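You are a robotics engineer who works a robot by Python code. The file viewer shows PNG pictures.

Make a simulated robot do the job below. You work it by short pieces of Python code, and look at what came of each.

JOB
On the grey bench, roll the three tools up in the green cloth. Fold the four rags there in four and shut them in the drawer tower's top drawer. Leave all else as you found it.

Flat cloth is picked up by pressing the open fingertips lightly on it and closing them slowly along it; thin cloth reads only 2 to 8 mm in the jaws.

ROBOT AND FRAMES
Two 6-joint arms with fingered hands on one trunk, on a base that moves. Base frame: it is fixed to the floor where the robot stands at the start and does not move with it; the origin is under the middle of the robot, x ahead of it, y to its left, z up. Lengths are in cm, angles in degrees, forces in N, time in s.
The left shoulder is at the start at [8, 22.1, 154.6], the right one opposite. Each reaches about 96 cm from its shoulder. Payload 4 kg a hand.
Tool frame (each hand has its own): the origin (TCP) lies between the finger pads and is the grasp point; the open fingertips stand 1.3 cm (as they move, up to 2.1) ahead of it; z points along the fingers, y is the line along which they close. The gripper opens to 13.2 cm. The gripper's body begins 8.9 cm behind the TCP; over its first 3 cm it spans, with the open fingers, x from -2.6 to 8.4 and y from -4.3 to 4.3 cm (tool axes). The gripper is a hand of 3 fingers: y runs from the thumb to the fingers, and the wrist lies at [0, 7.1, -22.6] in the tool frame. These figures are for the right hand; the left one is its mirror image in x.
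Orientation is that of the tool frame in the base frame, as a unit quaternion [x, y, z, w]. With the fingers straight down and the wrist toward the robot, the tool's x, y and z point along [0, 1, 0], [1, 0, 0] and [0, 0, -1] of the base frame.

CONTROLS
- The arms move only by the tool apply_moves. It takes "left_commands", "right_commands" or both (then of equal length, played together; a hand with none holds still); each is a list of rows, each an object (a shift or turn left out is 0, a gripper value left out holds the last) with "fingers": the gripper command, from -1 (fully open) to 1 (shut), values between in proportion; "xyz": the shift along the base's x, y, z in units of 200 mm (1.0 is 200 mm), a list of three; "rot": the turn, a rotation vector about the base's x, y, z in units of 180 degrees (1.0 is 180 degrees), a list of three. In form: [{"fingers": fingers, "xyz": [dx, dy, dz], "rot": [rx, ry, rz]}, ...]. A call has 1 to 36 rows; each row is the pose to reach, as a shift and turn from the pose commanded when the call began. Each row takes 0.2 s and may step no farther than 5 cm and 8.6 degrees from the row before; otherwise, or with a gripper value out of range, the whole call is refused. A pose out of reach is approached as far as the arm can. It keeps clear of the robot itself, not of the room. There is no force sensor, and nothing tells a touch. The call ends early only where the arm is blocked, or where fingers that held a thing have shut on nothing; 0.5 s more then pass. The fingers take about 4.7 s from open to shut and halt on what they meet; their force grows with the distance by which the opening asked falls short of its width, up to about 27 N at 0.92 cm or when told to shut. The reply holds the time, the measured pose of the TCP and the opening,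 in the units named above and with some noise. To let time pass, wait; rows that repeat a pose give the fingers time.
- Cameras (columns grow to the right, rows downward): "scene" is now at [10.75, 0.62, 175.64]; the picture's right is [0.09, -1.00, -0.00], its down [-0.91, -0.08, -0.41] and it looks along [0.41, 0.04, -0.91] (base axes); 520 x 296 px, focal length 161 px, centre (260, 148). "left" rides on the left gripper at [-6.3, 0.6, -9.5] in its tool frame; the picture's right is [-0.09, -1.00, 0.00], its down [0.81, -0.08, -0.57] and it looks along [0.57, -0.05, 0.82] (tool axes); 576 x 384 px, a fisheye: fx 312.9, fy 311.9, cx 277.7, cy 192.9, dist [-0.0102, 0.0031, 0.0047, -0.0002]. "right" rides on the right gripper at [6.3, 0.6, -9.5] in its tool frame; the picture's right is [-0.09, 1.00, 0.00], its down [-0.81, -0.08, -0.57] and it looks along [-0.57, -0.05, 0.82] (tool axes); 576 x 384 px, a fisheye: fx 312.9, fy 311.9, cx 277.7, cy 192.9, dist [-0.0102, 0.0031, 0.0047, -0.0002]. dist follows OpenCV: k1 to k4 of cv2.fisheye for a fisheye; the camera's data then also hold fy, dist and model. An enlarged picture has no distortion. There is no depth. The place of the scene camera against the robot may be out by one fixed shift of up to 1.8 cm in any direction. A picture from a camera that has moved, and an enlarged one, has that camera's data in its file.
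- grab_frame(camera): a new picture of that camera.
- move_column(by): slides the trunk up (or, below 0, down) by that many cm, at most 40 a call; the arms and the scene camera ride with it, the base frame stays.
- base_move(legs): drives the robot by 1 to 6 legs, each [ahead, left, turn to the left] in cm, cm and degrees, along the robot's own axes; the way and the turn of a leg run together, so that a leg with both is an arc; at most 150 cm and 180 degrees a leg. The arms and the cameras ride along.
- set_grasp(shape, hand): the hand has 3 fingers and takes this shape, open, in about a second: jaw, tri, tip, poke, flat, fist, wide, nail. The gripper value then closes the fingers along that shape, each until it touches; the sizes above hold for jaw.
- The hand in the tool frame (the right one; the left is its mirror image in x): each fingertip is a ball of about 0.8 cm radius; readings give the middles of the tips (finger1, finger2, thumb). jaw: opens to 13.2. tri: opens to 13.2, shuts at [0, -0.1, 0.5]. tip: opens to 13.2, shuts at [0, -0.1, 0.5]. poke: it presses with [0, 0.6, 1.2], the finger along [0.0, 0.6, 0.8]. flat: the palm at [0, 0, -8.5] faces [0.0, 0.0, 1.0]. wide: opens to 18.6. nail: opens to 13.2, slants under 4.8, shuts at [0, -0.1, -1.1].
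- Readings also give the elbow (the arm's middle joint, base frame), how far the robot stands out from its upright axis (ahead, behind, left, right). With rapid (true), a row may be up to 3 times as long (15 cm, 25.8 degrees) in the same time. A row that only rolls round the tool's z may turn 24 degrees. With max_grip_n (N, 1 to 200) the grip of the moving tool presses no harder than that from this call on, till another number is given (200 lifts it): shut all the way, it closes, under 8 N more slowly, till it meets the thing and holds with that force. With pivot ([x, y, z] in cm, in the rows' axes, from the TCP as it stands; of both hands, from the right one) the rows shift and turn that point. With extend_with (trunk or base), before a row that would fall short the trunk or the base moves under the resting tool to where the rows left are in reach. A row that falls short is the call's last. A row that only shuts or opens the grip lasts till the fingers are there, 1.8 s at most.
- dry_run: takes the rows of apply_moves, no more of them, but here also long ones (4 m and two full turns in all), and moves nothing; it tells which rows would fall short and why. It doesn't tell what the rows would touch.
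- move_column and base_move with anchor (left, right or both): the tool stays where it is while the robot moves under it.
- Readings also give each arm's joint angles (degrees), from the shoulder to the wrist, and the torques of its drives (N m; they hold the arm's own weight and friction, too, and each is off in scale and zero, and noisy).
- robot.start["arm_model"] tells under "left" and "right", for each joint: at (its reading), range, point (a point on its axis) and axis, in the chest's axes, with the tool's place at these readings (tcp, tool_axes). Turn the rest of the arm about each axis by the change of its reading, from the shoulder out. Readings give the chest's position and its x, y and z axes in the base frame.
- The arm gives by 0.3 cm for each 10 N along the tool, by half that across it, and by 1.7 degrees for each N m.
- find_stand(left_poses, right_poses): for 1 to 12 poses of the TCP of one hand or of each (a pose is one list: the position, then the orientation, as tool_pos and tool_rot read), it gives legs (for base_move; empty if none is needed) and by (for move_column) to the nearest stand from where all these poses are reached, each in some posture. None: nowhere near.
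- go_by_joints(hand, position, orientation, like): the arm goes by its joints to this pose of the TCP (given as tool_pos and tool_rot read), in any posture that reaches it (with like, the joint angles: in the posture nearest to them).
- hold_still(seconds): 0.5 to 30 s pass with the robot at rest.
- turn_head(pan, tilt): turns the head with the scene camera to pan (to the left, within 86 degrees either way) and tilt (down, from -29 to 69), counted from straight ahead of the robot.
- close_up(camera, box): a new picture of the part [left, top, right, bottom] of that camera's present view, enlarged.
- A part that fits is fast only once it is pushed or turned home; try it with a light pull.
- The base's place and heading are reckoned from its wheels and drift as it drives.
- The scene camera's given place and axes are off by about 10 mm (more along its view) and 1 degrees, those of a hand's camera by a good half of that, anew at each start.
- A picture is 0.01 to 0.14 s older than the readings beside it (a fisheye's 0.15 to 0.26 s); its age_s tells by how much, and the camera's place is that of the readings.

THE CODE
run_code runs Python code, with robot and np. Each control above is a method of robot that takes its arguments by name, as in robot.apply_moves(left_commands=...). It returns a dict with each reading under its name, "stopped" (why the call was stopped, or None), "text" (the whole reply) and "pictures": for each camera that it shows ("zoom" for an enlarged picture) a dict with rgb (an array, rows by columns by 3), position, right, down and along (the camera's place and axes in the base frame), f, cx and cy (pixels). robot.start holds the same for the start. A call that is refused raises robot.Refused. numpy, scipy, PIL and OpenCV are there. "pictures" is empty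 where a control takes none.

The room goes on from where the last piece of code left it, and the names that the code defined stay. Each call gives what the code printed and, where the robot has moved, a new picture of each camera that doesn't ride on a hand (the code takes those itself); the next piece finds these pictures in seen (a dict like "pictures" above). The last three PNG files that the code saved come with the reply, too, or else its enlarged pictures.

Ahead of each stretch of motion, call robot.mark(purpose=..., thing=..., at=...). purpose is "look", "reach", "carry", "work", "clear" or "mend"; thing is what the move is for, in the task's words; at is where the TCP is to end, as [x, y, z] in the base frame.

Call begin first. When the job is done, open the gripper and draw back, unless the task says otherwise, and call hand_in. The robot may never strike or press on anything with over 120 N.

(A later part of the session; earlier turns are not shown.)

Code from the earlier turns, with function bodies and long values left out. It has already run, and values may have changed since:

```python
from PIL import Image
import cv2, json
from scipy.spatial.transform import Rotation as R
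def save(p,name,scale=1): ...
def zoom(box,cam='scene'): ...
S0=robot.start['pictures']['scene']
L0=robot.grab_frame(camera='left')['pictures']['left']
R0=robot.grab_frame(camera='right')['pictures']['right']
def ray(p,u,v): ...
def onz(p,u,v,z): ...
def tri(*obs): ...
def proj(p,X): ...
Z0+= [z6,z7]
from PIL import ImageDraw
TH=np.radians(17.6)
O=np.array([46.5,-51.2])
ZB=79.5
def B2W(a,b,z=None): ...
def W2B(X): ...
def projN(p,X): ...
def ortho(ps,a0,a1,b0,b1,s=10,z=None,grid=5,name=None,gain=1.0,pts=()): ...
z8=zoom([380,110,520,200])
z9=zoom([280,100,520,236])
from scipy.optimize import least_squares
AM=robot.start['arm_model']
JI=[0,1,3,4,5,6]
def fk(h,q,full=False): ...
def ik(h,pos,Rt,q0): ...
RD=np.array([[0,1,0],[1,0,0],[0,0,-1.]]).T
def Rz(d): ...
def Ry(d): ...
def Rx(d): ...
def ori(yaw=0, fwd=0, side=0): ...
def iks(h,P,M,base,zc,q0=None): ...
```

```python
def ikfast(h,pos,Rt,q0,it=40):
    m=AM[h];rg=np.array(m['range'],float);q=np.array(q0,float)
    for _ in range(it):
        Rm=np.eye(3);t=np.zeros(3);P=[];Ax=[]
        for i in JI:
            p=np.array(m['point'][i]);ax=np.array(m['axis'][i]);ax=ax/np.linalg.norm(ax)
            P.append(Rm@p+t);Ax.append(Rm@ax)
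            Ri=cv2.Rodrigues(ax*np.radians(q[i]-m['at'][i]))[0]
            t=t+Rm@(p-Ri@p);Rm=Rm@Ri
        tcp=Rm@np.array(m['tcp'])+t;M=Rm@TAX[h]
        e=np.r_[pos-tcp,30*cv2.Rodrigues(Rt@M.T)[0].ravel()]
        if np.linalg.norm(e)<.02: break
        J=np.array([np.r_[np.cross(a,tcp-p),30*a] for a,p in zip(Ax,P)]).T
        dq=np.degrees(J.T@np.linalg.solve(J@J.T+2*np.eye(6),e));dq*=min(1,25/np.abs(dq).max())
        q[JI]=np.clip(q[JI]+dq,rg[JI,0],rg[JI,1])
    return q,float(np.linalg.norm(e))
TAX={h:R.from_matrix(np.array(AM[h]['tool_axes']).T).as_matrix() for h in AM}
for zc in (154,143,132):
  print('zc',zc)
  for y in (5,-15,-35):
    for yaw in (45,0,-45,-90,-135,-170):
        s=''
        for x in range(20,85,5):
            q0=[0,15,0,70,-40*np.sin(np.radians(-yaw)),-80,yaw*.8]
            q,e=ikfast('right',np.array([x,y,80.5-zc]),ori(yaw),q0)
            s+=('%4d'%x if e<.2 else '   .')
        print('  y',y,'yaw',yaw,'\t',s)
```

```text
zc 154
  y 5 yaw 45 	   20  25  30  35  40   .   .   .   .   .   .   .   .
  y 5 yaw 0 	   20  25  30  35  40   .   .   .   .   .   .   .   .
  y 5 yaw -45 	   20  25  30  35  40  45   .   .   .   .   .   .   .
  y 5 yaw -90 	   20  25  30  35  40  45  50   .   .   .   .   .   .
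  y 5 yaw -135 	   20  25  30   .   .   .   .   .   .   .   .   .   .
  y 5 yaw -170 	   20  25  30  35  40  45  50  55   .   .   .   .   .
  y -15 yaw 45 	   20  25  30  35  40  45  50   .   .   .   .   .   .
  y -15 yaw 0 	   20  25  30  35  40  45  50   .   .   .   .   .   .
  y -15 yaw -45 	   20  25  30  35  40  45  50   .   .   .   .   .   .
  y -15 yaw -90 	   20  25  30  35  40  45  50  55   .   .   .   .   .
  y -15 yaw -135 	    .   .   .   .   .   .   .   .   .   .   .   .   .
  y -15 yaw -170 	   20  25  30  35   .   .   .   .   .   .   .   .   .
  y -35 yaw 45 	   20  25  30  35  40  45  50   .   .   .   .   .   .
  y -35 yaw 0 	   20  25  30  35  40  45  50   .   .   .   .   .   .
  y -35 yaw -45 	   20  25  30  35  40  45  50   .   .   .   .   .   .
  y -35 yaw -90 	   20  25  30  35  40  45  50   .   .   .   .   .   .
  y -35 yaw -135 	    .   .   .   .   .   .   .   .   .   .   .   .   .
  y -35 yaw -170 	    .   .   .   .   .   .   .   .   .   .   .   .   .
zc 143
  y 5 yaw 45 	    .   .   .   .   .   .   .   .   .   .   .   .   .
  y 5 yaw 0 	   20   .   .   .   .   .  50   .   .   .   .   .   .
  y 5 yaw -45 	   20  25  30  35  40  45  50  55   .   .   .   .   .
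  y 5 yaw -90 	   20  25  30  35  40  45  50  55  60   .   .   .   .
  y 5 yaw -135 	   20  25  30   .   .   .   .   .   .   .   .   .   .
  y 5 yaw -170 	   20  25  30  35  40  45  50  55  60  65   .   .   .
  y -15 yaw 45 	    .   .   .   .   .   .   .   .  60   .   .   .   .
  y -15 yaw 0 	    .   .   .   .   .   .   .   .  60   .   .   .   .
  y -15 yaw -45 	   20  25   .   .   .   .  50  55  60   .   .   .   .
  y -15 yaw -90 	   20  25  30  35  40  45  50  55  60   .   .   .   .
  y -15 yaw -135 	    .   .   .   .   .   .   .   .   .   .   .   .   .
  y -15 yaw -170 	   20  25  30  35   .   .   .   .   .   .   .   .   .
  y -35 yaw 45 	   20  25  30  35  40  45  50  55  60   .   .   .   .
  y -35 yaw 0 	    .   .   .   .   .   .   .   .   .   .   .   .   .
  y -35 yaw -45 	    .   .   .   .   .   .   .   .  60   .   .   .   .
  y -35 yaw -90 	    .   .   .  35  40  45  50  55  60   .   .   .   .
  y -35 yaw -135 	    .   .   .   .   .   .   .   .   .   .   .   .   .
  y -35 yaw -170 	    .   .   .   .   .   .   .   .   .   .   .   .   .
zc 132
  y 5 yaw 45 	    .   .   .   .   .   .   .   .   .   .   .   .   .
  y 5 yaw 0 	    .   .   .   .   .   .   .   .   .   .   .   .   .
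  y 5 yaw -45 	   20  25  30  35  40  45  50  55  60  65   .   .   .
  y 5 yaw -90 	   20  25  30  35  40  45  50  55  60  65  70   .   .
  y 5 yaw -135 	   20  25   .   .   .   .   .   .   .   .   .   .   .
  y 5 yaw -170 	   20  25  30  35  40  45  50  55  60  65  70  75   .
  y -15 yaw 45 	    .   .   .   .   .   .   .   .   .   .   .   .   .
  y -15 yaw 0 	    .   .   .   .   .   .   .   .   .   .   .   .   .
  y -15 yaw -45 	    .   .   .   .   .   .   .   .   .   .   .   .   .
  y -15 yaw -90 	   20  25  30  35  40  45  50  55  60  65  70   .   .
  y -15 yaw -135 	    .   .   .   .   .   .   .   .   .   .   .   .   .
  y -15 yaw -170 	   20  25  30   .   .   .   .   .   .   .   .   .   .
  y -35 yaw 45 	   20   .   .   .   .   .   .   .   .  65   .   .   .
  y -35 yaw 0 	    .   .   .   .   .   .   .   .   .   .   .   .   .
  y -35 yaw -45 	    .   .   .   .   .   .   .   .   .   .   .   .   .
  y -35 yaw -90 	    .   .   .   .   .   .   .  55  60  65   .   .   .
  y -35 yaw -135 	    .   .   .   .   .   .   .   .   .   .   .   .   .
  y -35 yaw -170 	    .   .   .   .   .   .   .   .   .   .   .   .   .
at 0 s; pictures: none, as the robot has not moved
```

```python
def seed(h,yaw):
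    s=1 if h=='right' else -1; y=yaw*s
    return [0,15,0,70,-40*np.sin(np.radians(y)),-80,-y*.8]
for zc in (154,143,132):
  print('zc',zc)
  for y in (5,-15,-35):
    for yaw in (170,135,90,45,0,-45,-90,-135,-170):
        s=''
        for x in range(20,85,5):
            q,e=ikfast('right',np.array([x,y,80.5-zc]),ori(yaw),seed('right',yaw))
            s+=('%4d'%x if e<.2 else '   .')
        print('  y',y,'yaw %4d'%yaw,s)
```

```text
zc 154
  y 5 yaw  170   20  25  30  35  40  45  50  55   .   .   .   .   .
  y 5 yaw  135   20  25  30  35  40  45  50   .   .   .   .   .   .
  y 5 yaw   90   20  25  30  35  40  45   .   .   .   .   .   .   .
  y 5 yaw   45   20  25  30  35  40   .   .   .   .   .   .   .   .
  y 5 yaw    0   20  25  30  35  40   .   .   .   .   .   .   .   .
  y 5 yaw  -45   20  25  30  35  40  45   .   .   .   .   .   .   .
  y 5 yaw  -90   20  25  30  35  40  45  50   .   .   .   .   .   .
  y 5 yaw -135    .   .   .   .  40  45  50  55   .   .   .   .   .
  y 5 yaw -170    .   .   .   .   .   .   .   .   .   .   .   .   .
  y -15 yaw  170   20  25  30  35  40  45  50  55  60  65   .   .   .
  y -15 yaw  135   20  25  30  35  40  45  50  55  60   .   .   .   .
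  y -15 yaw   90   20  25  30  35  40  45  50  55   .   .   .   .   .
  y -15 yaw   45   20  25  30  35  40  45  50   .   .   .   .   .   .
  y -15 yaw    0   20  25  30  35  40  45  50   .   .   .   .   .   .
  y -15 yaw  -45   20  25  30  35  40  45  50   .   .   .   .   .   .
  y -15 yaw  -90   20  25  30  35  40  45  50  55   .   .   .   .   .
  y -15 yaw -135   20  25  30  35  40  45  50  55  60   .   .   .   .
  y -15 yaw -170    .   .   .   .   .   .   .   .   .  65   .   .   .
  y -35 yaw  170    .   .   .   .   .   .   .   .   .   .   .   .   .
  y -35 yaw  135    .  25  30  35  40  45  50  55  60   .   .   .   .
  y -35 yaw   90   20  25  30  35  40  45  50  55   .   .   .   .   .
  y -35 yaw   45   20  25  30  35  40  45  50   .   .   .   .   .   .
  y -35 yaw    0   20  25  30  35  40  45  50   .   .   .   .   .   .
  y -35 yaw  -45   20  25  30  35  40  45  50   .   .   .   .   .   .
  y -35 yaw  -90   20  25  30  35  40  45  50   .   .   .   .   .   .
  y -35 yaw -135   20  25  30  35  40  45  50  55  60   .   .   .   .
  y -35 yaw -170   20  25  30  35  40  45  50  55  60   .   .   .   .
zc 143
  y 5 yaw  170   20  25  30  35  40  45  50  55  60  65   .   .   .
  y 5 yaw  135   20  25  30  35  40  45  50  55  60   .   .   .   .
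  y 5 yaw   90    .   .   .   .   .  45  50  55   .   .   .   .   .
  y 5 yaw   45    .   .   .   .   .   .   .   .   .   .   .   .   .
  y 5 yaw    0   20   .   .   .   .   .  50   .   .   .   .   .   .
  y 5 yaw  -45   20  25  30  35  40  45  50  55   .   .   .   .   .
  y 5 yaw  -90   20  25  30  35  40  45  50  55  60   .   .   .   .
  y 5 yaw -135    .   .   .   .   .  45  50  55  60  65   .   .   .
  y 5 yaw -170    .   .   .   .   .   .   .   .   .   .   .   .   .
  y -15 yaw  170   20  25  30  35  40  45  50  55  60  65  70   .   .
  y -15 yaw  135   20  25  30  35  40  45  50  55  60  65  70   .   .
  y -15 yaw   90    .  25  30  35  40  45  50  55  60  65   .   .   .
  y -15 yaw   45    .   .   .   .   .   .   .   .  60   .   .   .   .
  y -15 yaw    0    .   .   .   .   .   .   .   .  60   .   .   .   .
  y -15 yaw  -45   20  25   .   .   .   .  50  55  60   .   .   .   .
  y -15 yaw  -90   20  25  30  35  40  45  50  55  60  65   .   .   .
  y -15 yaw -135   20  25  30  35  40  45  50  55  60  65  70   .   .
  y -15 yaw -170    .   .   .   .   .   .   .   .   .   .   .   .   .
  y -35 yaw  170    .   .   .   .   .   .   .   .   .   .   .   .   .
  y -35 yaw  135    .  25  30  35  40  45  50  55  60  65  70   .   .
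  y -35 yaw   90   20  25  30  35  40  45  50  55  60  65   .   .   .
  y -35 yaw   45   20  25  30  35  40  45  50  55  60   .   .   .   .
  y -35 yaw    0    .   .   .   .   .   .   .   .   .   .   .   .   .
  y -35 yaw  -45    .   .   .   .   .   .   .   .  60   .   .   .   .
  y -35 yaw  -90    .   .   .  35  40  45  50  55  60   .   .   .   .
  y -35 yaw -135   20  25  30  35  40  45  50  55  60  65  70   .   .
  y -35 yaw -170   20  25  30  35  40  45  50  55  60  65  70   .   .
zc 132
  y 5 yaw  170   20  25  30  35  40  45  50  55  60  65  70   .   .
  y 5 yaw  135    .   .   .  35  40  45  50  55  60  65  70   .   .
  y 5 yaw   90    .   .   .   .   .   .   .   .  60   .   .   .   .
  y 5 yaw   45    .   .   .   .   .   .   .   .   .   .   .   .   .
  y 5 yaw    0    .   .   .   .   .   .   .   .   .   .   .   .   .
  y 5 yaw  -45   20  25  30  35  40  45  50  55  60  65   .   .   .
  y 5 yaw  -90   20  25  30  35  40  45  50  55  60  65  70   .   .
  y 5 yaw -135    .   .   .   .   .  45  50  55  60  65  70  75   .
  y 5 yaw -170    .   .   .   .   .   .   .   .   .   .   .   .   .
  y -15 yaw  170   20  25  30  35  40  45  50  55  60  65  70  75  80
  y -15 yaw  135   20  25  30  35  40  45  50  55  60  65  70  75   .
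  y -15 yaw   90    .   .   .   .   .   .   .  55  60  65  70   .   .
  y -15 yaw   45    .   .   .   .   .   .   .   .   .   .   .   .   .
  y -15 yaw    0    .   .   .   .   .   .   .   .   .   .   .   .   .
  y -15 yaw  -45    .   .   .   .   .   .   .   .   .   .   .   .   .
  y -15 yaw  -90   20  25  30  35  40  45  50  55  60  65  70   .   .
  y -15 yaw -135   20  25  30  35  40  45  50  55  60  65  70  75   .
  y -15 yaw -170    .   .   .   .   .   .   .   .   .   .   .   .  80
  y -35 yaw  170    .   .   .   .   .   .   .   .   .   .   .   .   .
  y -35 yaw  135    .  25  30  35  40  45  50  55  60  65  70  75   .
  y -35 yaw   90   20  25  30  35  40  45  50  55  60  65  70   .   .
  y -35 yaw   45   20   .   .   .   .   .   .   .   .  65   .   .   .
  y -35 yaw    0    .   .   .   .   .   .   .   .   .   .   .   .   .
  y -35 yaw  -45    .   .   .   .   .   .   .   .   .   .   .   .   .
  y -35 yaw  -90    .   .   .   .   .   .   .  55  60  65  70   .   .
  y -35 yaw -135    .  25  30  35  40  45  50  55  60  65  70  75   .
  y -35 yaw -170   20  25  30  35  40  45  50  55  60  65  70  75   .
at 0 s; pictures: none, as the robot has not moved
```

```python
print('post foot',onz(L0,497/2,108/2,0), onz(L0,488/2,106/2,0),onz(L0,508/2,120/2,0))
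for zc in (154,145):
  for x in (28,38,48):
    for y in (0,-6):
        q=np.array([-40,-10,0,90,-40,-50,-120.]);q,e=ikfast('right',np.array([x,y,82-zc]),ori(180),q);q00=q.copy()
        s='';
        for rng in (range(0,61,10),range(-10,-81,-10)):
            q=q00.copy()
            for f in rng:
                q,e=ikfast('right',np.array([x,y,82-zc]),ori(180,f),q)
                if e>.2: break
                last=(f,np.round(q[JI]).astype(int).tolist())
            s+=' '+str(last)
        print(zc,x,y,np.round(q00[JI]),s)
```

```text
post foot [47.64 20.99  0.  ] [48.98 20.77  0.  ] [45.91 22.72  0.  ]
154 28 0 [ -59.  -16.   91.  -40.  -59. -105.]  (60, [-97, 1, 37, -90, -102, -38]) (-60, [-31, 16, 45, 11, -79, -152])
154 28 -6 [ -51.  -23.   96.  -39.  -52. -111.]  (60, [-100, -9, 47, -88, -104, -39]) (-70, [-22, 23, 27, 11, -79, -163])
154 38 0 [ -44.   -6.   83.  -35.  -51. -120.]  (60, [-72, 3, 34, -110, -87, -35]) (-50, [-27, 28, 31, 5, -68, -155])
154 38 -6 [ -35.  -12.   88.  -31.  -46. -129.]  (60, [-66, -7, 45, -115, -84, -35]) (-50, [-20, 21, 43, 4, -73, -161])
154 48 0 [ -34.    6.   69.  -31.  -44. -130.]  (50, [-50, 3, 45, -119, -62, -40]) (-30, [-26, 28, 37, -5, -57, -152])
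154 48 -6 [ -26.    1.   74.  -25.  -42. -140.]  (60, [-43, 3, 33, -135, -73, -25]) (-40, [-18, 40, 12, 0, -52, -162])
145 28 0 [ -59.  -19.  109.  -36.  -71. -115.]  (60, [-97, -14, 74, -95, -101, -61]) (-80, [-28, 23, 39, 18, -99, -155])
145 28 -6 [ -51.  -26.  114.  -33.  -64. -121.]  (60, [-100, -22, 79, -93, -104, -59]) (-80, [-21, 17, 49, 14, -104, -160])
145 38 0 [ -44.   -9.  101.  -30.  -64. -130.]  (60, [-72, -13, 72, -108, -80, -57]) (-60, [-26, 26, 48, 9, -91, -156])
145 38 -6 [ -35.  -15.  106.  -25.  -59. -138.]  (60, [-66, -20, 78, -112, -76, -53]) (-70, [-18, 31, 32, 9, -92, -164])
145 48 0 [ -34.    3.   88.  -25.  -59. -140.]  (60, [-52, -6, 66, -120, -64, -50]) (-50, [-23, 42, 22, 4, -74, -159])
145 48 -6 [ -26.   -2.   93.  -20.  -56. -148.]  (60, [-43, -12, 72, -127, -58, -44]) (-50, [-17, 34, 38, 3, -82, -164])
at 0 s; pictures: none, as the robot has not moved
```

```python
from scipy.interpolate import PchipInterpolator
last=robot.start; CMD={}; WID={'left':13.2,'right':13.2}; WMAX={'left':13.2,'right':13.2}
def RB(): return Rz(np.degrees(TH))
def toparam(pos,quat,yaw0=0):
    M=RB().T@R.from_quat(quat).as_matrix();z=M[:,2]
    fwd=np.degrees(np.arcsin(np.clip(z[0],-1,1)));side=np.degrees(np.arctan2(z[1],-z[2]))
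    Y=(Rx(side)@Ry(-fwd)).T@M@RD.T;yaw=np.degrees(np.arctan2(Y[1,0],Y[0,0]));yaw=yaw0+(yaw-yaw0+180)%360-180
    return np.r_[W2B(pos),yaw,fwd,side]
def meas(h,r=None):
    r=r or last
    return toparam(r[h+'_tool_pos'],r[h+'_tool_rot'],CMD[h][3] if h in CMD else 0)
def sync(hs=('left','right')):
    for h in hs: CMD[h]=meas(h)
def wpose(p): return B2W(p[0],p[1],p[2]),RB()@ori(p[3],p[4],p[5])
def status(r=None):
    r=r or last
    for h in ('left','right'):
        print(h,'at',meas(h,r),'cmd',CMD[h],'w',r[h+'_grip_width'],'q',np.round(np.array(r[h+'_joint angles'])[JI]).astype(int).tolist())
    x=r['robot x, y, heading'];print('t',r['time_s'],'base',W2B([x[0],x[1],0])[:2],round(x[2]-np.degrees(TH),2),'chest z',r['chest position'][2],'stopped',r['stopped'])
def K(h,prev,d):
    k=prev.copy()
    for i,n in enumerate(['a','b','z','yaw','fwd','side','w']):
        if n in d: k[i]=d[n]
        if 'd'+n in d: k[i]+=d['d'+n]
    if 'p' in d: k[:len(d['p'])]=d['p']
    return k
def plan(L=None,Rr=None,v=3.2,wr=6.5,linear=False):
    ks={}
    for h,lst in (('left',L),('right',Rr)):
        if lst is None: continue
        k=[np.r_[CMD[h],WID[h]]]
        for d in lst: k.append(K(h,k[-1],d))
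        ks[h]=np.array(k)
    nseg=len(next(iter(ks.values())))-1;ns=[]
    for i in range(nseg):
        n=1
        for h,lst in (('left',L),('right',Rr)):
            if lst is None: continue
            k=ks[h];vv=lst[i].get('v',v)
            ang=np.degrees(R.from_matrix(ori(*k[i+1,3:6])@ori(*k[i,3:6]).T).magnitude());ang=max(ang,abs(k[i+1,3]-k[i,3]))
            n=max(n,np.linalg.norm(k[i+1,:3]-k[i,:3])/vv,ang/wr,abs(k[i+1,6]-k[i,6])/.6,lst[i].get('n',1))
        ns.append(int(np.ceil(n-1e-6)))
    for _ in range(60):
        T=np.r_[0,np.cumsum(ns)];tt=np.arange(T[-1]+1);P={};bad=set()
        for h,k in ks.items():
            P[h]=np.array([np.interp(tt,T,k[:,j]) for j in range(7)]).T if (linear or len(T)<3) else PchipInterpolator(T,k)(tt)
            for j in range(1,len(tt)):
                if np.linalg.norm(P[h][j,:3]-P[h][j-1,:3])>4.8 or np.degrees(R.from_matrix(ori(*P[h][j,3:6])@ori(*P[h][j-1,3:6]).T).magnitude())>8.3: bad.add(int(np.searchsorted(T,j)-1))
        if not bad: break
        for i in bad: ns[i]+=1
    return {h:P[h][1:] for h in P}
def mkrows(h,P,start):
    p0,M0=wpose(start);rows=[]
    for p in P:
        x,M=wpose(p)
        rows.append({'fingers':float(np.clip(1-2*p[6]/WMAX[h],-1,1)),'xyz':((x-p0)/20).tolist(),'rot':(R.from_matrix(M@M0.T).as_rotvec()/np.pi).tolist()})
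    return rows
def dry(P):
    n=len(next(iter(P.values())));idx=np.unique(np.linspace(0,n-1,min(n,36)).round().astype(int))
    r=robot.dry_run(**{h+'_commands':mkrows(h,P[h][idx],CMD[h]) for h in P});return r
def simq(P,verbose=True):
    c=np.array(last['chest position']);A=np.array(last['chest axes']).T;res={}
    for h in P:
        q=np.array(last[h+'_joint angles'],float);worst=0;qs=[]
        for p in P[h]:
            x,M=wpose(p);q,e=ikfast(h,A.T@(x-c),A.T@M,q);worst=max(worst,e);qs.append(q[JI].copy())
        qs=np.array(qs);res[h]=worst
        if verbose: print(h,'rows',len(qs),'ik err %.2f'%worst,'min',qs.min(0).round(),'max',qs.max(0).round(),'end',qs[-1].round())
    return res
def run(P,**kw):
    global last
    n=len(next(iter(P.values())));m=int(np.ceil(n/36));cuts=np.linspace(0,n,m+1).round().astype(int)
    for i,j in zip(cuts[:-1],cuts[1:]):
        last=robot.apply_moves(**{h+'_commands':mkrows(h,P[h][i:j],CMD[h]) for h in P},**kw)
        for h in P: CMD[h]=P[h][j-1,:6].copy();WID[h]=P[h][j-1,6]
        if last['stopped']:
            print('STOPPED',last['stopped']);print(last['text']);return False
    return True
def mark(purpose,thing,p): robot.mark(purpose=purpose,thing=thing,at=[float(x) for x in B2W(p[0],p[1],p[2])])
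sync();status()
lb=W2B([36,13,96]);rb=W2B([44,-22,96]);print(lb,rb)
P=plan([dict(p=[*lb,-107.6,0,0],w=6)],[dict(p=[*rb,72.4,0,0],w=6)])
simq(P);print(dry(P)['text'])
```

```text
left at [ 12.76  61.28  82.54 -17.44   0.05   0.15] cmd [ 12.76  61.28  82.54 -17.44   0.05   0.15] w 13.19 q [-16, 7, 68, 11, -113, 17]
right at [  6.35  28.54  82.58 -17.6    0.15   0.21] cmd [  6.35  28.54  82.58 -17.6    0.15   0.21] w 13.19 q [0, 11, 62, 0, -113, 0]
t 0.0 base [-28.75  62.58] -17.3 chest z 154.6 stopped None
[ 9.4  64.37 96.  ] [ 6.45 28.59 96.  ]
left rows 14 ik err 6.48 min [ -30.   -9.   69.  -38. -115.  -72.] max [ -17.    7.  108.    7. -115.   11.] end [ -30.   -9.  108.  -38. -115.  -72.]
right rows 14 ik err 2.17 min [ -11.   -2.   64.  -41. -115.  -87.] max [  -1.   11.  101.   -4. -104.   -6.] end [ -11.   -2.  101.  -41. -104.  -87.]
left hand would fall short: row 2, 3, 4, 5, 6, 7, 8, 9, 10, 11, 12, 13, 14 (row 2: joint 5 at its end (1 is at the shoulder); short by 1.3 cm and 6.0 degrees; no clear posture reaches the last pose from here; it does with the base -10.0 cm ahead and 0.0 to the left; it does with the tool turned by [0.0, -15.0, 0.0] degrees about the base axes; with extend_with the robot looks for a place from which the rows are in reach)
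right hand would fall short: row 2, 3, 4, 5, 6, 7, 8, 9, 10, 11, 12 (row 2: joint 5 at its end (1 is at the shoulder); short by 0.9 cm and 5.0 degrees; another posture of the arm reaches the last pose; with extend_with the robot looks for a place from which the rows are in reach)
left fingertips at the last pose, as now bent (base frame): [[34.7, 5.6, 95.6], [37.1, 5.6, 95.6], [35.9, 20.5, 95.7]]
right fingertips at the last pose, as now bent (base frame): [[42.7, -14.6, 95.6], [45.1, -14.6, 95.6], [43.9, -29.5, 95.7]]
at 0 s; pictures: scene
```

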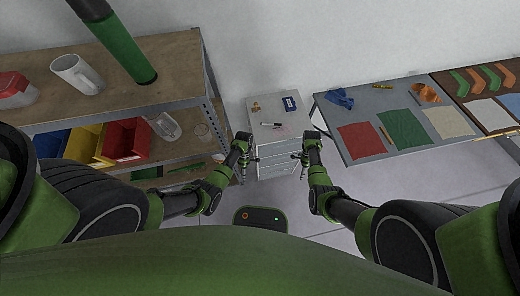

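```python
lb=W2B([36,11,90]);rb=W2B([44,-22,90])
P=plan([dict(p=[*lb,-90,15,0],w=6)],[dict(p=[*rb,90,15,0],w=6)])
simq(P);print(dry(P)['text'])
for base in [(-17,-50),(-20,-50)]:
  for zc in (150,143,138):
    print(base,zc)
    for nm,h,Pp,M in [('level','right',(54,-54,80.5),ori(163,5)),('steel','right',(39,-73,80.5),ori(90)),('steelup','right',(39,-73,88),ori(100)),('wood','left',(15,-34,80.5),ori(-90)),('woodup','left',(15,-34,87),ori(-100,10)),('placeL','left',(13,-50,81),ori(-180)),('placeR','right',(13,-50,81),ori(180))]:
        q,e=ikfast(h,np.array([Pp[0]-base[0],Pp[1]-base[1],Pp[2]-zc]),M,seed(h,{'level':163,'steel':90,'steelup':100,'wood':-90,'woodup':-100,'placeL':-160,'placeR':160}[nm]))
        print('  ',nm,q[JI].round(),round(e,2))
```

```text
left rows 17 ik err 1.51 min [ -39.  -10.   69.  -35. -115.  -35.] max [ -17.    7.   97.    8. -113.   14.] end [ -39.  -10.   97.  -35. -113.  -35.]
right rows 17 ik err 0.00 min [ -10.  -14.   64.  -40. -113.  -84.] max [ -1.  11. 101.  -3. -72.  -6.] end [-10. -14. 101. -40. -72. -84.]
left hand would fall short: row 4, 5, 6, 7, 8, 9, 10, 11, 12 (row 4: joint 5 at its end (1 is at the shoulder); short by 0.7 cm and 4.0 degrees; another posture of the arm reaches the last pose; with extend_with the robot looks for a place from which the rows are in reach)
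left fingertips at the last pose, as now bent (base frame): [[37.2, 3.7, 89.3], [39.4, 4.3, 89.9], [33.7, 18.2, 89.7]]
right fingertips at the last pose, as now bent (base frame): [[40.7, -15.2, 89.3], [42.9, -14.5, 89.9], [46.3, -29.1, 89.7]]
(-17, -50) 150
   level [ -20.   36.   29.  -39.  -33. -117.] 4.19
   steel [ -7.  21.  53. -40. -82. -74.] 0.0
   steelup [ -7.  15.  74. -40. -88. -92.] 0.01
   wood [ -29.  -14.   94.  -35. -100.  -61.] 0.0
   woodup [-34. -23. 111. -42. -98. -64.] 0.02
   placeL [ -56.  -15.   96.  -37.  -61. -112.] 0.0
   placeR [ -56.  -15.   96.  -37.  -61. -112.] 0.0
(-17, -50) 143
   level [ -20.   40.   32.  -40.  -40. -119.] 0.0
   steel [ -7.  17.  70. -40. -93. -83.] 0.0
   steelup [ -7.  15.  86. -40. -97. -99.] 0.0
   wood [ -29.  -16.  107.  -37. -109.  -68.] 0.0
   woodup [ -34.  -23.  123.  -43. -106.  -72.] 0.0
   placeL [ -56.  -17.  109.  -34.  -70. -119.] 0.0
   placeR [ -55.  -17.  109.  -34.  -70. -119.] 0.0
(-17, -50) 138
   level [ -20.   35.   50.  -32.  -50. -129.] 0.0
   steel [ -7.  16.  80. -40. -99. -88.] 0.0
   steelup [  -7.   16.   93.  -41. -103. -104.] 0.0
   wood [ -29.  -16.  116.  -39. -115.  -74.] 0.47
   woodup [ -34.  -22.  130.  -45. -112.  -79.] 0.0
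   placeL [ -56.  -17.  118.  -33.  -77. -124.] 0.0
   placeR [ -55.  -17.  118.  -33.  -77. -124.] 0.0
(-20, -50) 150
   level [ -19.   39.   27.  -33.  -32. -123.] 7.18
   steel [ -7.  28.  41. -41. -78. -71.] 0.01
   steelup [ -7.  20.  67. -40. -86. -90.] 0.01
   wood [-26. -10.  91. -36. -99. -64.] 0.0
   woodup [-31. -19. 108. -42. -96. -68.] 0.0
   placeL [ -51.  -13.   94.  -36.  -59. -117.] 0.0
   placeR [ -51.  -13.   94.  -35.  -58. -117.] 0.0
(-20, -50) 143
   level [ -19.   47.   19.  -43.  -34. -115.] 1.63
   steel [ -7.  23.  62. -40. -90. -81.] 0.0
   steelup [ -7.  19.  80. -40. -95. -98.] 0.0
   wood [ -26.  -12.  104.  -37. -108.  -71.] 0.0
   woodup [ -31.  -19.  120.  -44. -104.  -76.] 0.01
   placeL [ -51.  -15.  107.  -32.  -68. -124.] 0.0
   placeR [ -51.  -15.  107.  -32.  -68. -124.] 0.0
(-20, -50) 138
   level [ -19.   43.   35.  -35.  -44. -125.] 0.0
   steel [ -7.  21.  72. -40. -97. -87.] 0.0
   steelup [  -7.   20.   87.  -41. -101. -103.] 0.0
   wood [ -26.  -12.  112.  -39. -115.  -77.] 0.0
   woodup [ -31.  -18.  127.  -46. -111.  -82.] 0.0
   placeL [ -51.  -14.  115.  -31.  -75. -128.] 0.0
   placeR [ -50.  -15.  115.  -31.  -75. -128.] 0.0
at 0 s; pictures: scene
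```

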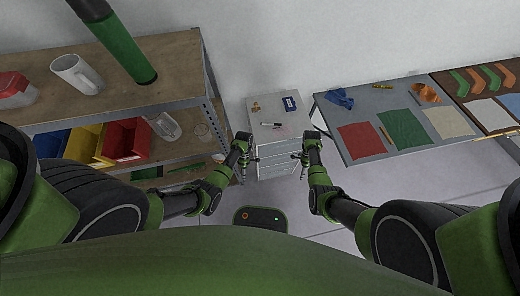

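```python
P=plan([dict(p=[*lb,-90,25,0],w=6)],[dict(p=[*rb,90,15,0],w=6)])
e=simq(P);t=dry(P)['text'];print(t)
def legto(a,b,hd=0,frm=None):
    x=last['robot x, y, heading'] if frm is None else frm
    d=Rz(-x[2])[:2,:2]@(B2W(a,b)[:2]-np.array(x[:2]));t=np.radians(np.degrees(TH)+hd-x[2])
    if abs(t)>1e-4:
        V=np.array([[np.sin(t),-(1-np.cos(t))],[1-np.cos(t),np.sin(t)]])/t;d=np.linalg.solve(V,d)
    return [float(d[0]),float(d[1]),float(np.degrees(t))]
if 'fall short' not in t:
    mark('reach','the three tools',[15,-34,90])
    if run(P):
        status()
        lg=legto(-32,-36);print(lg)
        last=robot.base_move(legs=[lg]);sync();status();print(last['text'])
```

```text
left rows 17 ik err 0.00 min [ -45.  -12.   69.  -39. -115.  -24.] max [ -17.    6.   97.    8. -111.   14.] end [ -45.  -12.   97.  -39. -111.  -24.]
right rows 17 ik err 0.00 min [ -10.  -14.   64.  -40. -113.  -84.] max [ -1.  11. 101.  -3. -72.  -6.] end [-10. -14. 101. -40. -72. -84.]
every row is in reach
left fingertips at the last pose, as now bent (base frame): [[37.3, 3.7, 89.1], [39.4, 4.4, 90.1], [33.8, 18.2, 89.7]]
right fingertips at the last pose, as now bent (base frame): [[40.7, -15.2, 89.3], [42.9, -14.5, 89.9], [46.3, -29.1, 89.7]]
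left at [  8.73  62.48  90.09 -90.11  24.93   0.21] cmd [  8.8   62.46  90.   -90.    25.     0.  ] w 6.0 q [-45, -12, 98, -39, -111, -25]
right at [ 6.37 28.64 90.03 90.07 14.92  0.26] cmd [ 6.45 28.59 90.   90.   15.    0.  ] w 6.03 q [-10, -14, 101, -40, -72, -84]
t 4.7 base [-28.75  62.58] -17.3 chest z 154.6 stopped None
[11.660495315949323, -98.32354435249404, 17.3]
left at [  3.35 -22.09  90.04 -71.38  23.77   7.83] cmd [  3.35 -22.09  90.04 -71.38  23.77   7.83] w 6.0 q [-45, -12, 98, -39, -111, -24]
right at [ 11.11 -55.16  90.1  107.72  14.14   4.64] cmd [ 11.11 -55.16  90.1  107.72  14.14   4.64] w 6.03 q [-10, -14, 101, -40, -72, -84]
t 10.1 base [-32.47 -33.06] -0.4 chest z 154.6 stopped None
time_s: 10.1
left_tool_pos: [56.37, -71.24, 90.04]
left_tool_rot: [0.932, 0.29, 0.206, -0.065]
left_grip_width: 6.0
left_shape: jaw
left_fingertips: [[-1.24, 3.76, 0.39], [1.2, 3.83, 0.54], [0.06, -3.95, 0.36]]
left_joint angles: [-44.7, -12.4, 0.0, 97.6, -38.9, -111.1, -24.5]
left_joint torques: [0.61, 5.12, -0.02, 7.07, -0.45, -0.19, 0.17]
left_elbow: [22.6, -66.9, 117.2]
right_tool_pos: [73.77, -100.42, 90.1]
right_tool_rot: [-0.296, 0.946, 0.04, 0.123]
right_grip_width: 6.03
right_shape: jaw
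right_fingertips: [[1.29, 3.77, 0.55], [-1.28, 3.81, 0.47], [0.05, -3.86, 0.41]]
right_joint angles: [-10.1, -14.1, 0.0, 101.4, -39.9, -71.7, -84.4]
right_joint torques: [0.67, 4.81, -0.63, 6.85, -0.55, 0.14, 0.18]
right_elbow: [34.7, -113.6, 117.3]
trunk travel left (down, up): [-79.9, 4.1]
robot x, y, heading: [25.55, -92.53, 17.2]
stands out: [46.0, 29.0, 32.0, 30.0]
chest position: [25.47, -92.32, 154.6]
chest axes: [[0.9554, 0.2954, -0.0006], [-0.2954, 0.9554, -0.0005], [0.0005, 0.0006, 1.0]]
head pan, tilt: [5.1, 65.4]
at 10 s; pictures: scene
```

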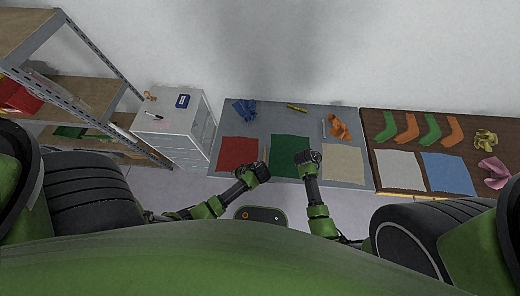

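```python
def grab(c): return robot.grab_frame(camera=c)['pictures'][c]
def zoomat(a,b,half=43.5,z=None,cam='scene',S=None):
    S=S or grab(cam);u,v=proj(S,B2W(a,b,z));h,w=S['rgb'].shape[:2];hv=half*h/w
    u=np.clip(u,half,w-half);v=np.clip(v,hv,h-hv)
    return zoom([u-half,v-hv,u+half,v+hv],cam)
def survey(cs=((15,-17),(15,-50),(15,-83),(45,-17),(45,-50),(45,-83))):
    S=grab('scene');return [S]+[zoomat(a,b,S=S) for a,b in cs]
V1=survey();L1=grab('left');R1=grab('right')
_=ortho(V1,-10,65,-110,10,s=10,name='a.png',gain=1.4)
save(L1,'b.png',2);save(R1,'c.png',2)
```

```text
at 10 s; pictures: a.png, b.png, c.png
```

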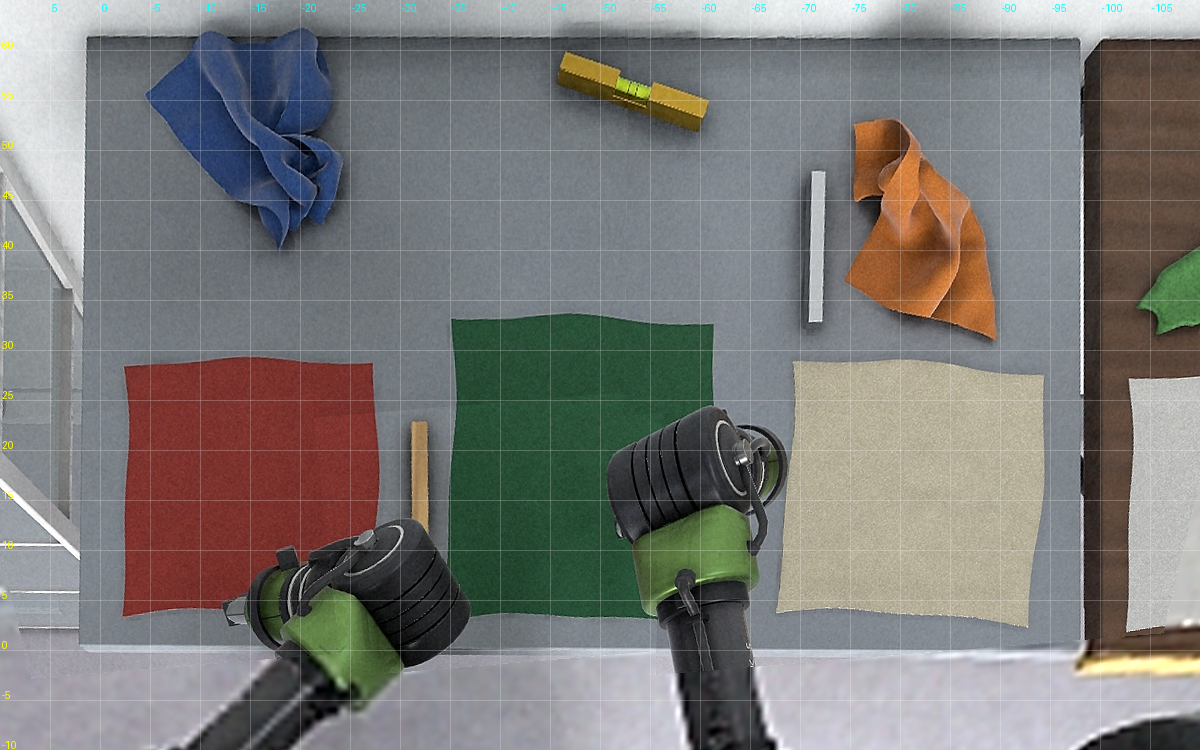

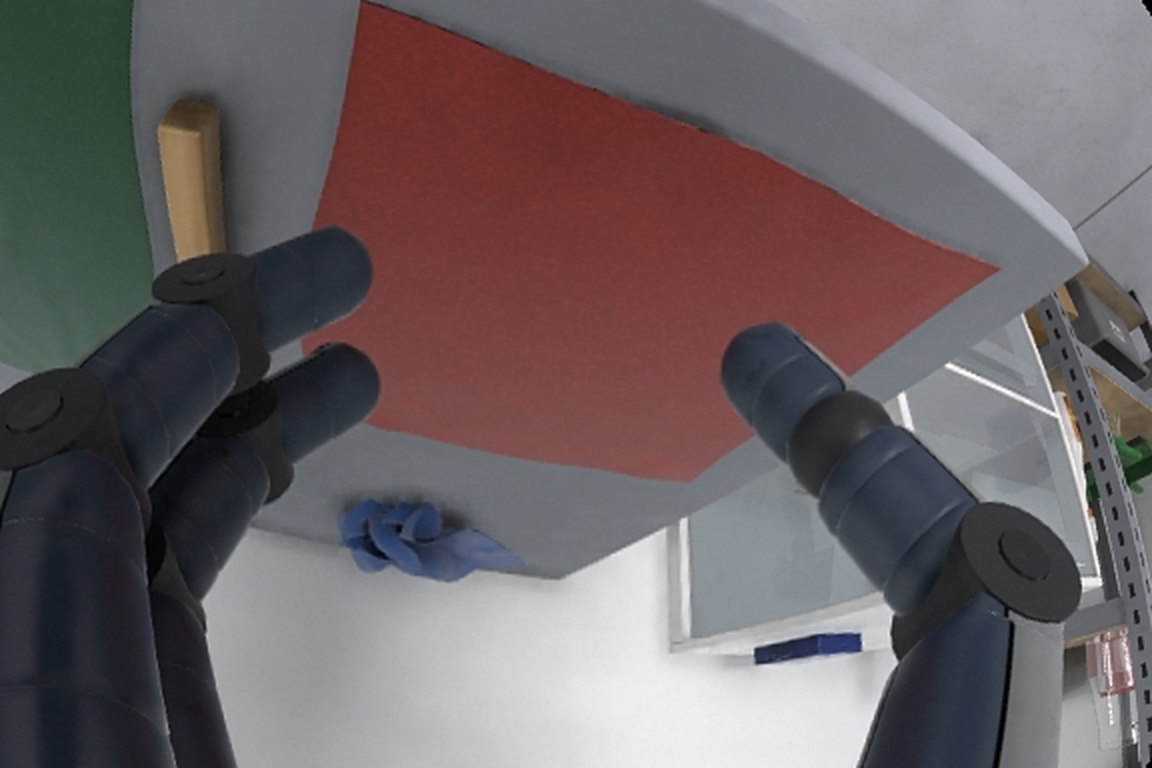

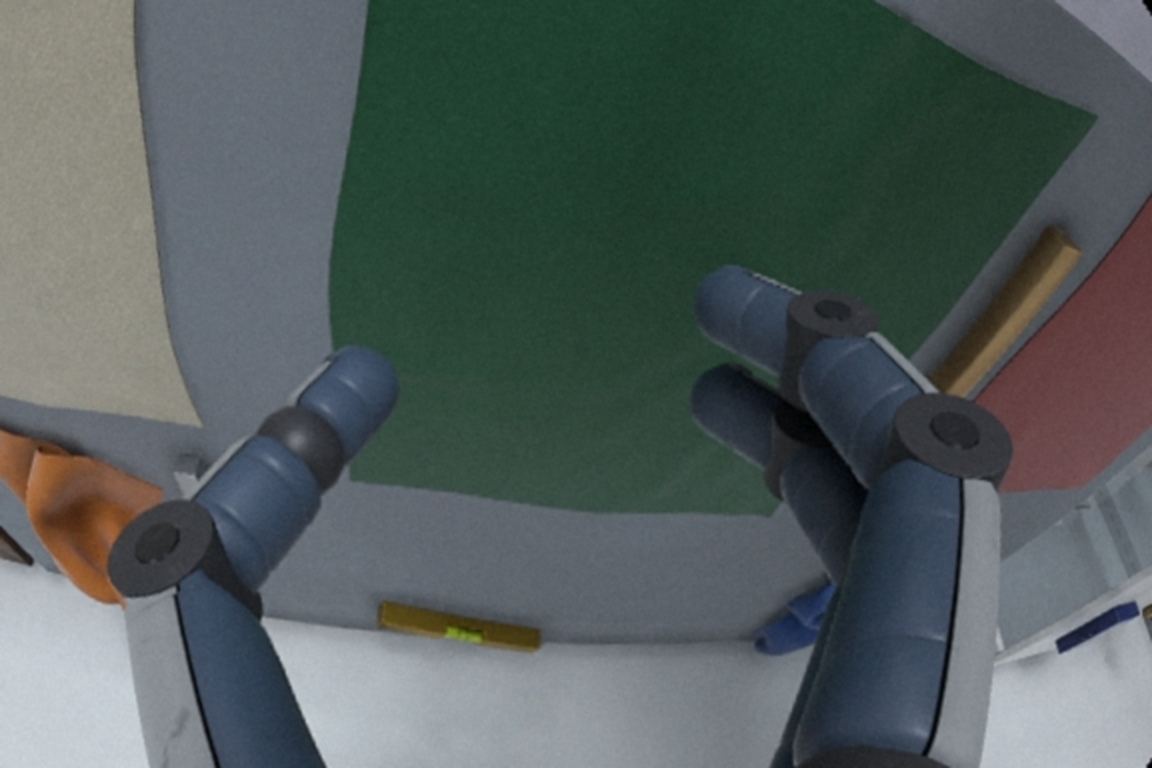

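```python
def tips(h,r=None):
    r=r or last
    return np.array(r[h+'_tool_pos'])+R.from_quat(r[h+'_tool_rot']).apply(np.array(r[h+'_fingertips']))
def tipcrop(p,T,s=6,half=32,rad=.8):
    outs=[]
    for X in T:
        u,v=proj(p,X);u0=int(u)-half;v0=int(v)-half
        im=Image.fromarray(np.clip(np.asarray(p['rgb']).astype(float)*1.7,0,255).astype(np.uint8)).crop((u0,v0,u0+2*half,v0+2*half)).resize((2*half*s,2*half*s),Image.BICUBIC)
        D=ImageDraw.Draw(im);d=X-np.array(p['position']);e1=np.cross(d,[0,0,1.]);e1/=np.linalg.norm(e1);e2=np.cross(d,e1);e2/=np.linalg.norm(e2)
        for t in np.arange(0,6.28,.2):
            x,y=(proj(p,X+rad*(np.cos(t)*e1+np.sin(t)*e2))-[u0,v0])*s;D.ellipse([x-1,y-1,x+1,y+1],fill=(255,255,0))
        x,y=(u-u0)*s,(v-v0)*s;D.ellipse([x-2,y-2,x+2,y+2],fill=(255,0,0));outs.append(np.array(im))
    return np.hstack(outs)
rd1=last
save(np.vstack([tipcrop(L1,tips('left')),tipcrop(R1,tips('right'))]),'a.png')
save(np.vstack([tipcrop(L0,tips('left',robot.start)),tipcrop(R0,tips('right',robot.start))]),'b.png')
```

```text
at 10 s; pictures: a.png, b.png
```

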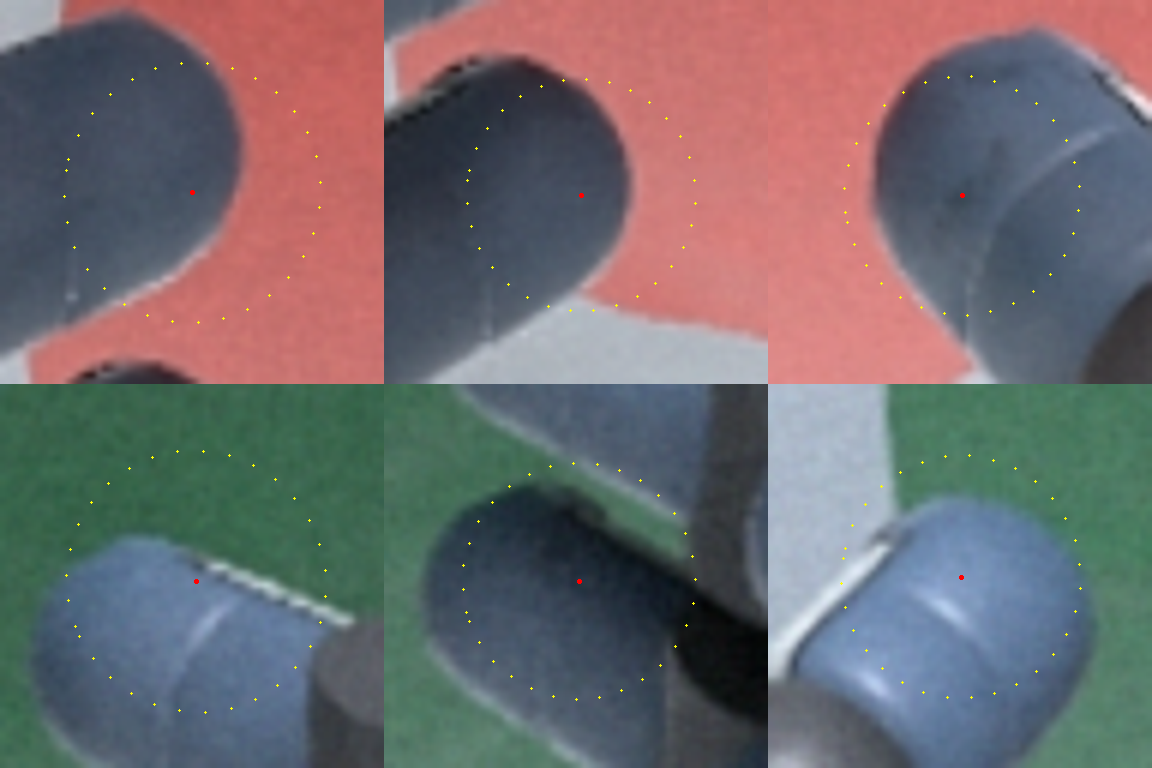

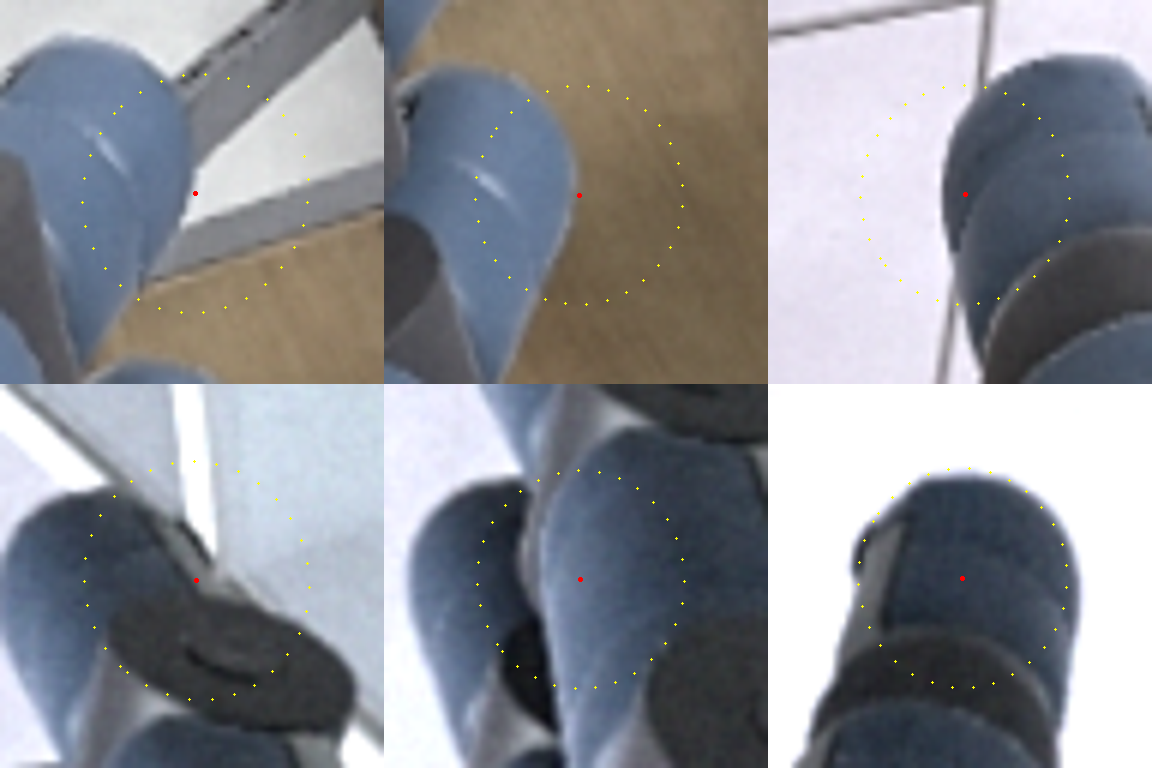

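```python
CAL={c:np.zeros(6) for c in ('scene','left','right')}
def corr(p,c,cal=None,dbase=None):
    k=CAL[c] if cal is None else cal
    A=np.array([p['right'],p['down'],p['along']],float).T;pos=np.array(p['position'],float)+A@k[:3]
    A=A@R.from_rotvec(np.radians(k[3:])).as_matrix()
    if dbase is not None:
        Q=Rz(dbase[2]);c0=np.array([*dbase[3:5],0]) if len(dbase)>3 else np.zeros(3);pos=Q@(pos-c0)+c0+[dbase[0],dbase[1],0];A=Q@A
    q=dict(p);q.update(position=pos,right=A[:,0],down=A[:,1],along=A[:,2]);return q
def nomtips(h,r):
    w=r[h+'_grip_width'];s=1 if h=='right' else -1
    T=np.array([[1.2*s,w/2+.8,.5],[-1.2*s,w/2+.8,.5],[0,-w/2-.9,.4]])
    return np.array(r[h+'_tool_pos'])+R.from_quat(r[h+'_tool_rot']).apply(T)
def lite(p): return {k:v for k,v in p.items() if k!='rgb'}
TIPOBS=[];OBS=[]
for h,p,r,dd in [('left',L1,rd1,[(-84,-32),(-68,-17),(38,-33)]),('left',L0,robot.start,[(-119,-31),(-110,-15),(88,-25)]),('right',R1,rd1,[(-41,78),(-45,16),(20,34)]),('right',R0,robot.start,[(-89,20),(-74,3),(19,-1)])]:
    for X,Xn,d in zip(tips(h,r),nomtips(h,r),dd): TIPOBS.append((h,lite(p),Xn,proj(p,X)+np.array(d)/6,2.0))
def addortho(S,st,d,a1=65,b1=10,s=10,z=79.5):
    for k,(x,y) in d.items(): OBS.append(('scene',lite(S),st,k,proj(S,B2W(a1-y/s,b1-x/s,z)),.25))
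addortho(S0,0,dict(rFL=(142,371),rFR=(392,366),rNL=(147,622),rNR=(397,617),gFL=(471,321),gFR=(733,326),gNL=(466,624),gNR=(730,628),bFL=(814,362),bFR=(1065,375),bNL=(803,613),bNR=(1055,627)))
addortho(V1[0],1,dict(rFL=(125,366),rFR=(373,363),rNL=(123,616),gFL=(451,319),gFR=(714,324),bFL=(794,361),bFR=(1044,375),bNL=(777,612),bNR=(1029,628),BL=(87,37)))
for k,(u,v) in dict(rNL=(999,268),rNR=(361,2),rFL=(692,482),BL=(561,577)).items(): OBS.append(('left',lite(L1),1,k,np.array([u,v])/2,1.0))
for k,(u,v) in dict(gNL=(1097,116),gFL=(772,516),gFR=(350,480),bFL=(202,428),rFL=(1085,485)).items(): OBS.append(('right',lite(R1),1,k,np.array([u,v])/2,1.0))
OBS.append(('right',lite(R0),0,'rFL',np.array([1076,647])/2,1.0))
def bundle(ref,zfix=None,verbose=True):
    names=sorted({o[3] for o in OBS});sts=sorted({o[2] for o in OBS}-{ref})
    x0=[0]*18+[79.5]+[0]*(3*len(sts))
    for n in names:
        o=[o for o in OBS if o[3]==n][-1];x0+=list(onz(o[1],*o[4],79.5)[:2])
    def un(x):
        return {c:x[6*i:6*i+6] for i,c in enumerate(('scene','left','right'))},x[18],{s:x[19+3*i:22+3*i] for i,s in enumerate(sts)},{n:x[19+3*len(sts)+2*i:][:2] for i,n in enumerate(names)}
    def f(x):
        cal,z,db,pt=un(x);r=[]
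        r+=list(cal['scene']/[1,1,1.3,.8,.8,.8])+list(cal['left']/[.6,.6,.8,.5,.5,.5])+list(cal['right']/[.6,.6,.8,.5,.5,.5])
        for s in sts: r+=list(db[s]/[3,3,1])
        if zfix: r.append((z-zfix)/.05)
        for c,p,X,uv,sg in TIPOBS: r+=list((proj(corr(p,c,cal[c]),X)-uv)/sg)
        for c,p,st,n,uv,sg in OBS: r+=list((proj(corr(p,c,cal[c],db.get(st)),[*pt[n],z+(0 if n[0].isupper() else .15)])-uv)/sg)
        return np.array(r)
    s=least_squares(f,np.array(x0,float),loss='soft_l1');cal,z,db,pt=un(s.x)
    sd=np.sqrt(np.diag(np.linalg.inv(s.jac.T@s.jac)))
    if verbose: print('cost',s.cost,'n',len(s.fun),'max',np.abs(s.fun).max(),'z',z,'+-',sd[18]);print(cal);print(db);print({n:W2B(pt[n])[:2] for n in names})
    return cal,z,db,pt
cal,z,db,pt=bundle(1)
```

```text
cost 10.672156341081923 n 109 max 1.8482496064068528 z 80.11621745144012 +- 0.16403293814437678
{'scene': array([ 0.91,  0.51, -0.91,  0.42, -0.37, -0.33]), 'left': array([ 0.1 ,  0.04,  1.26, -0.28, -0.08,  0.12]), 'right': array([-0.  , -0.16, -0.8 , -0.04,  0.54,  0.27])}
{0: array([-0.2 ,  2.5 , -0.44])}
{'BL': array([61.54,  1.62]), 'bFL': array([ 29.16, -69.62]), 'bFR': array([ 27.83, -94.55]), 'bNL': array([  3.95, -68.08]), 'bNR': array([  2.54, -93.17]), 'gFL': array([ 33.19, -35.25]), 'gFR': array([ 32.74, -61.57]), 'gNL': array([  2.92, -34.62]), 'gNR': array([  2.46, -60.89]), 'rFL': array([28.23, -2.44]), 'rFR': array([ 28.71, -27.43]), 'rNL': array([ 3.1 , -2.72]), 'rNR': array([  3.5 , -27.72])}
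at 10 s; pictures: none, as the robot has not moved
```

```python
CAL.update(cal);ZB=80.05
def grabraw(c): return robot.grab_frame(camera=c)['pictures'][c]
def grab(c): return corr(grabraw(c),c)
def zoom(box,cam='scene'): return corr(robot.close_up(camera=cam,box=[float(b) for b in box])['pictures']['zoom'],cam)
def zc_(a,b,z=None,cam='scene',half=43.5): return zoomat(a,b,half=half,z=z,cam=cam)
zw=zc_(9,-32,81,'left',60);zw2=zc_(9,-32,81,'right',50);zs=zc_(36,-71,81,'right',48);zl=zc_(55,-53,81,'right',48)
save(np.vstack([np.hstack([zw['rgb'],zw2['rgb']]),np.hstack([zs['rgb'],zl['rgb']])]),'a.png');print(zw['rgb'].shape)
zz=zc_(47,-62);save(zz,'b.png',2.4)
```

```text
(576, 576, 3)
at 10 s; pictures: a.png, b.png
```

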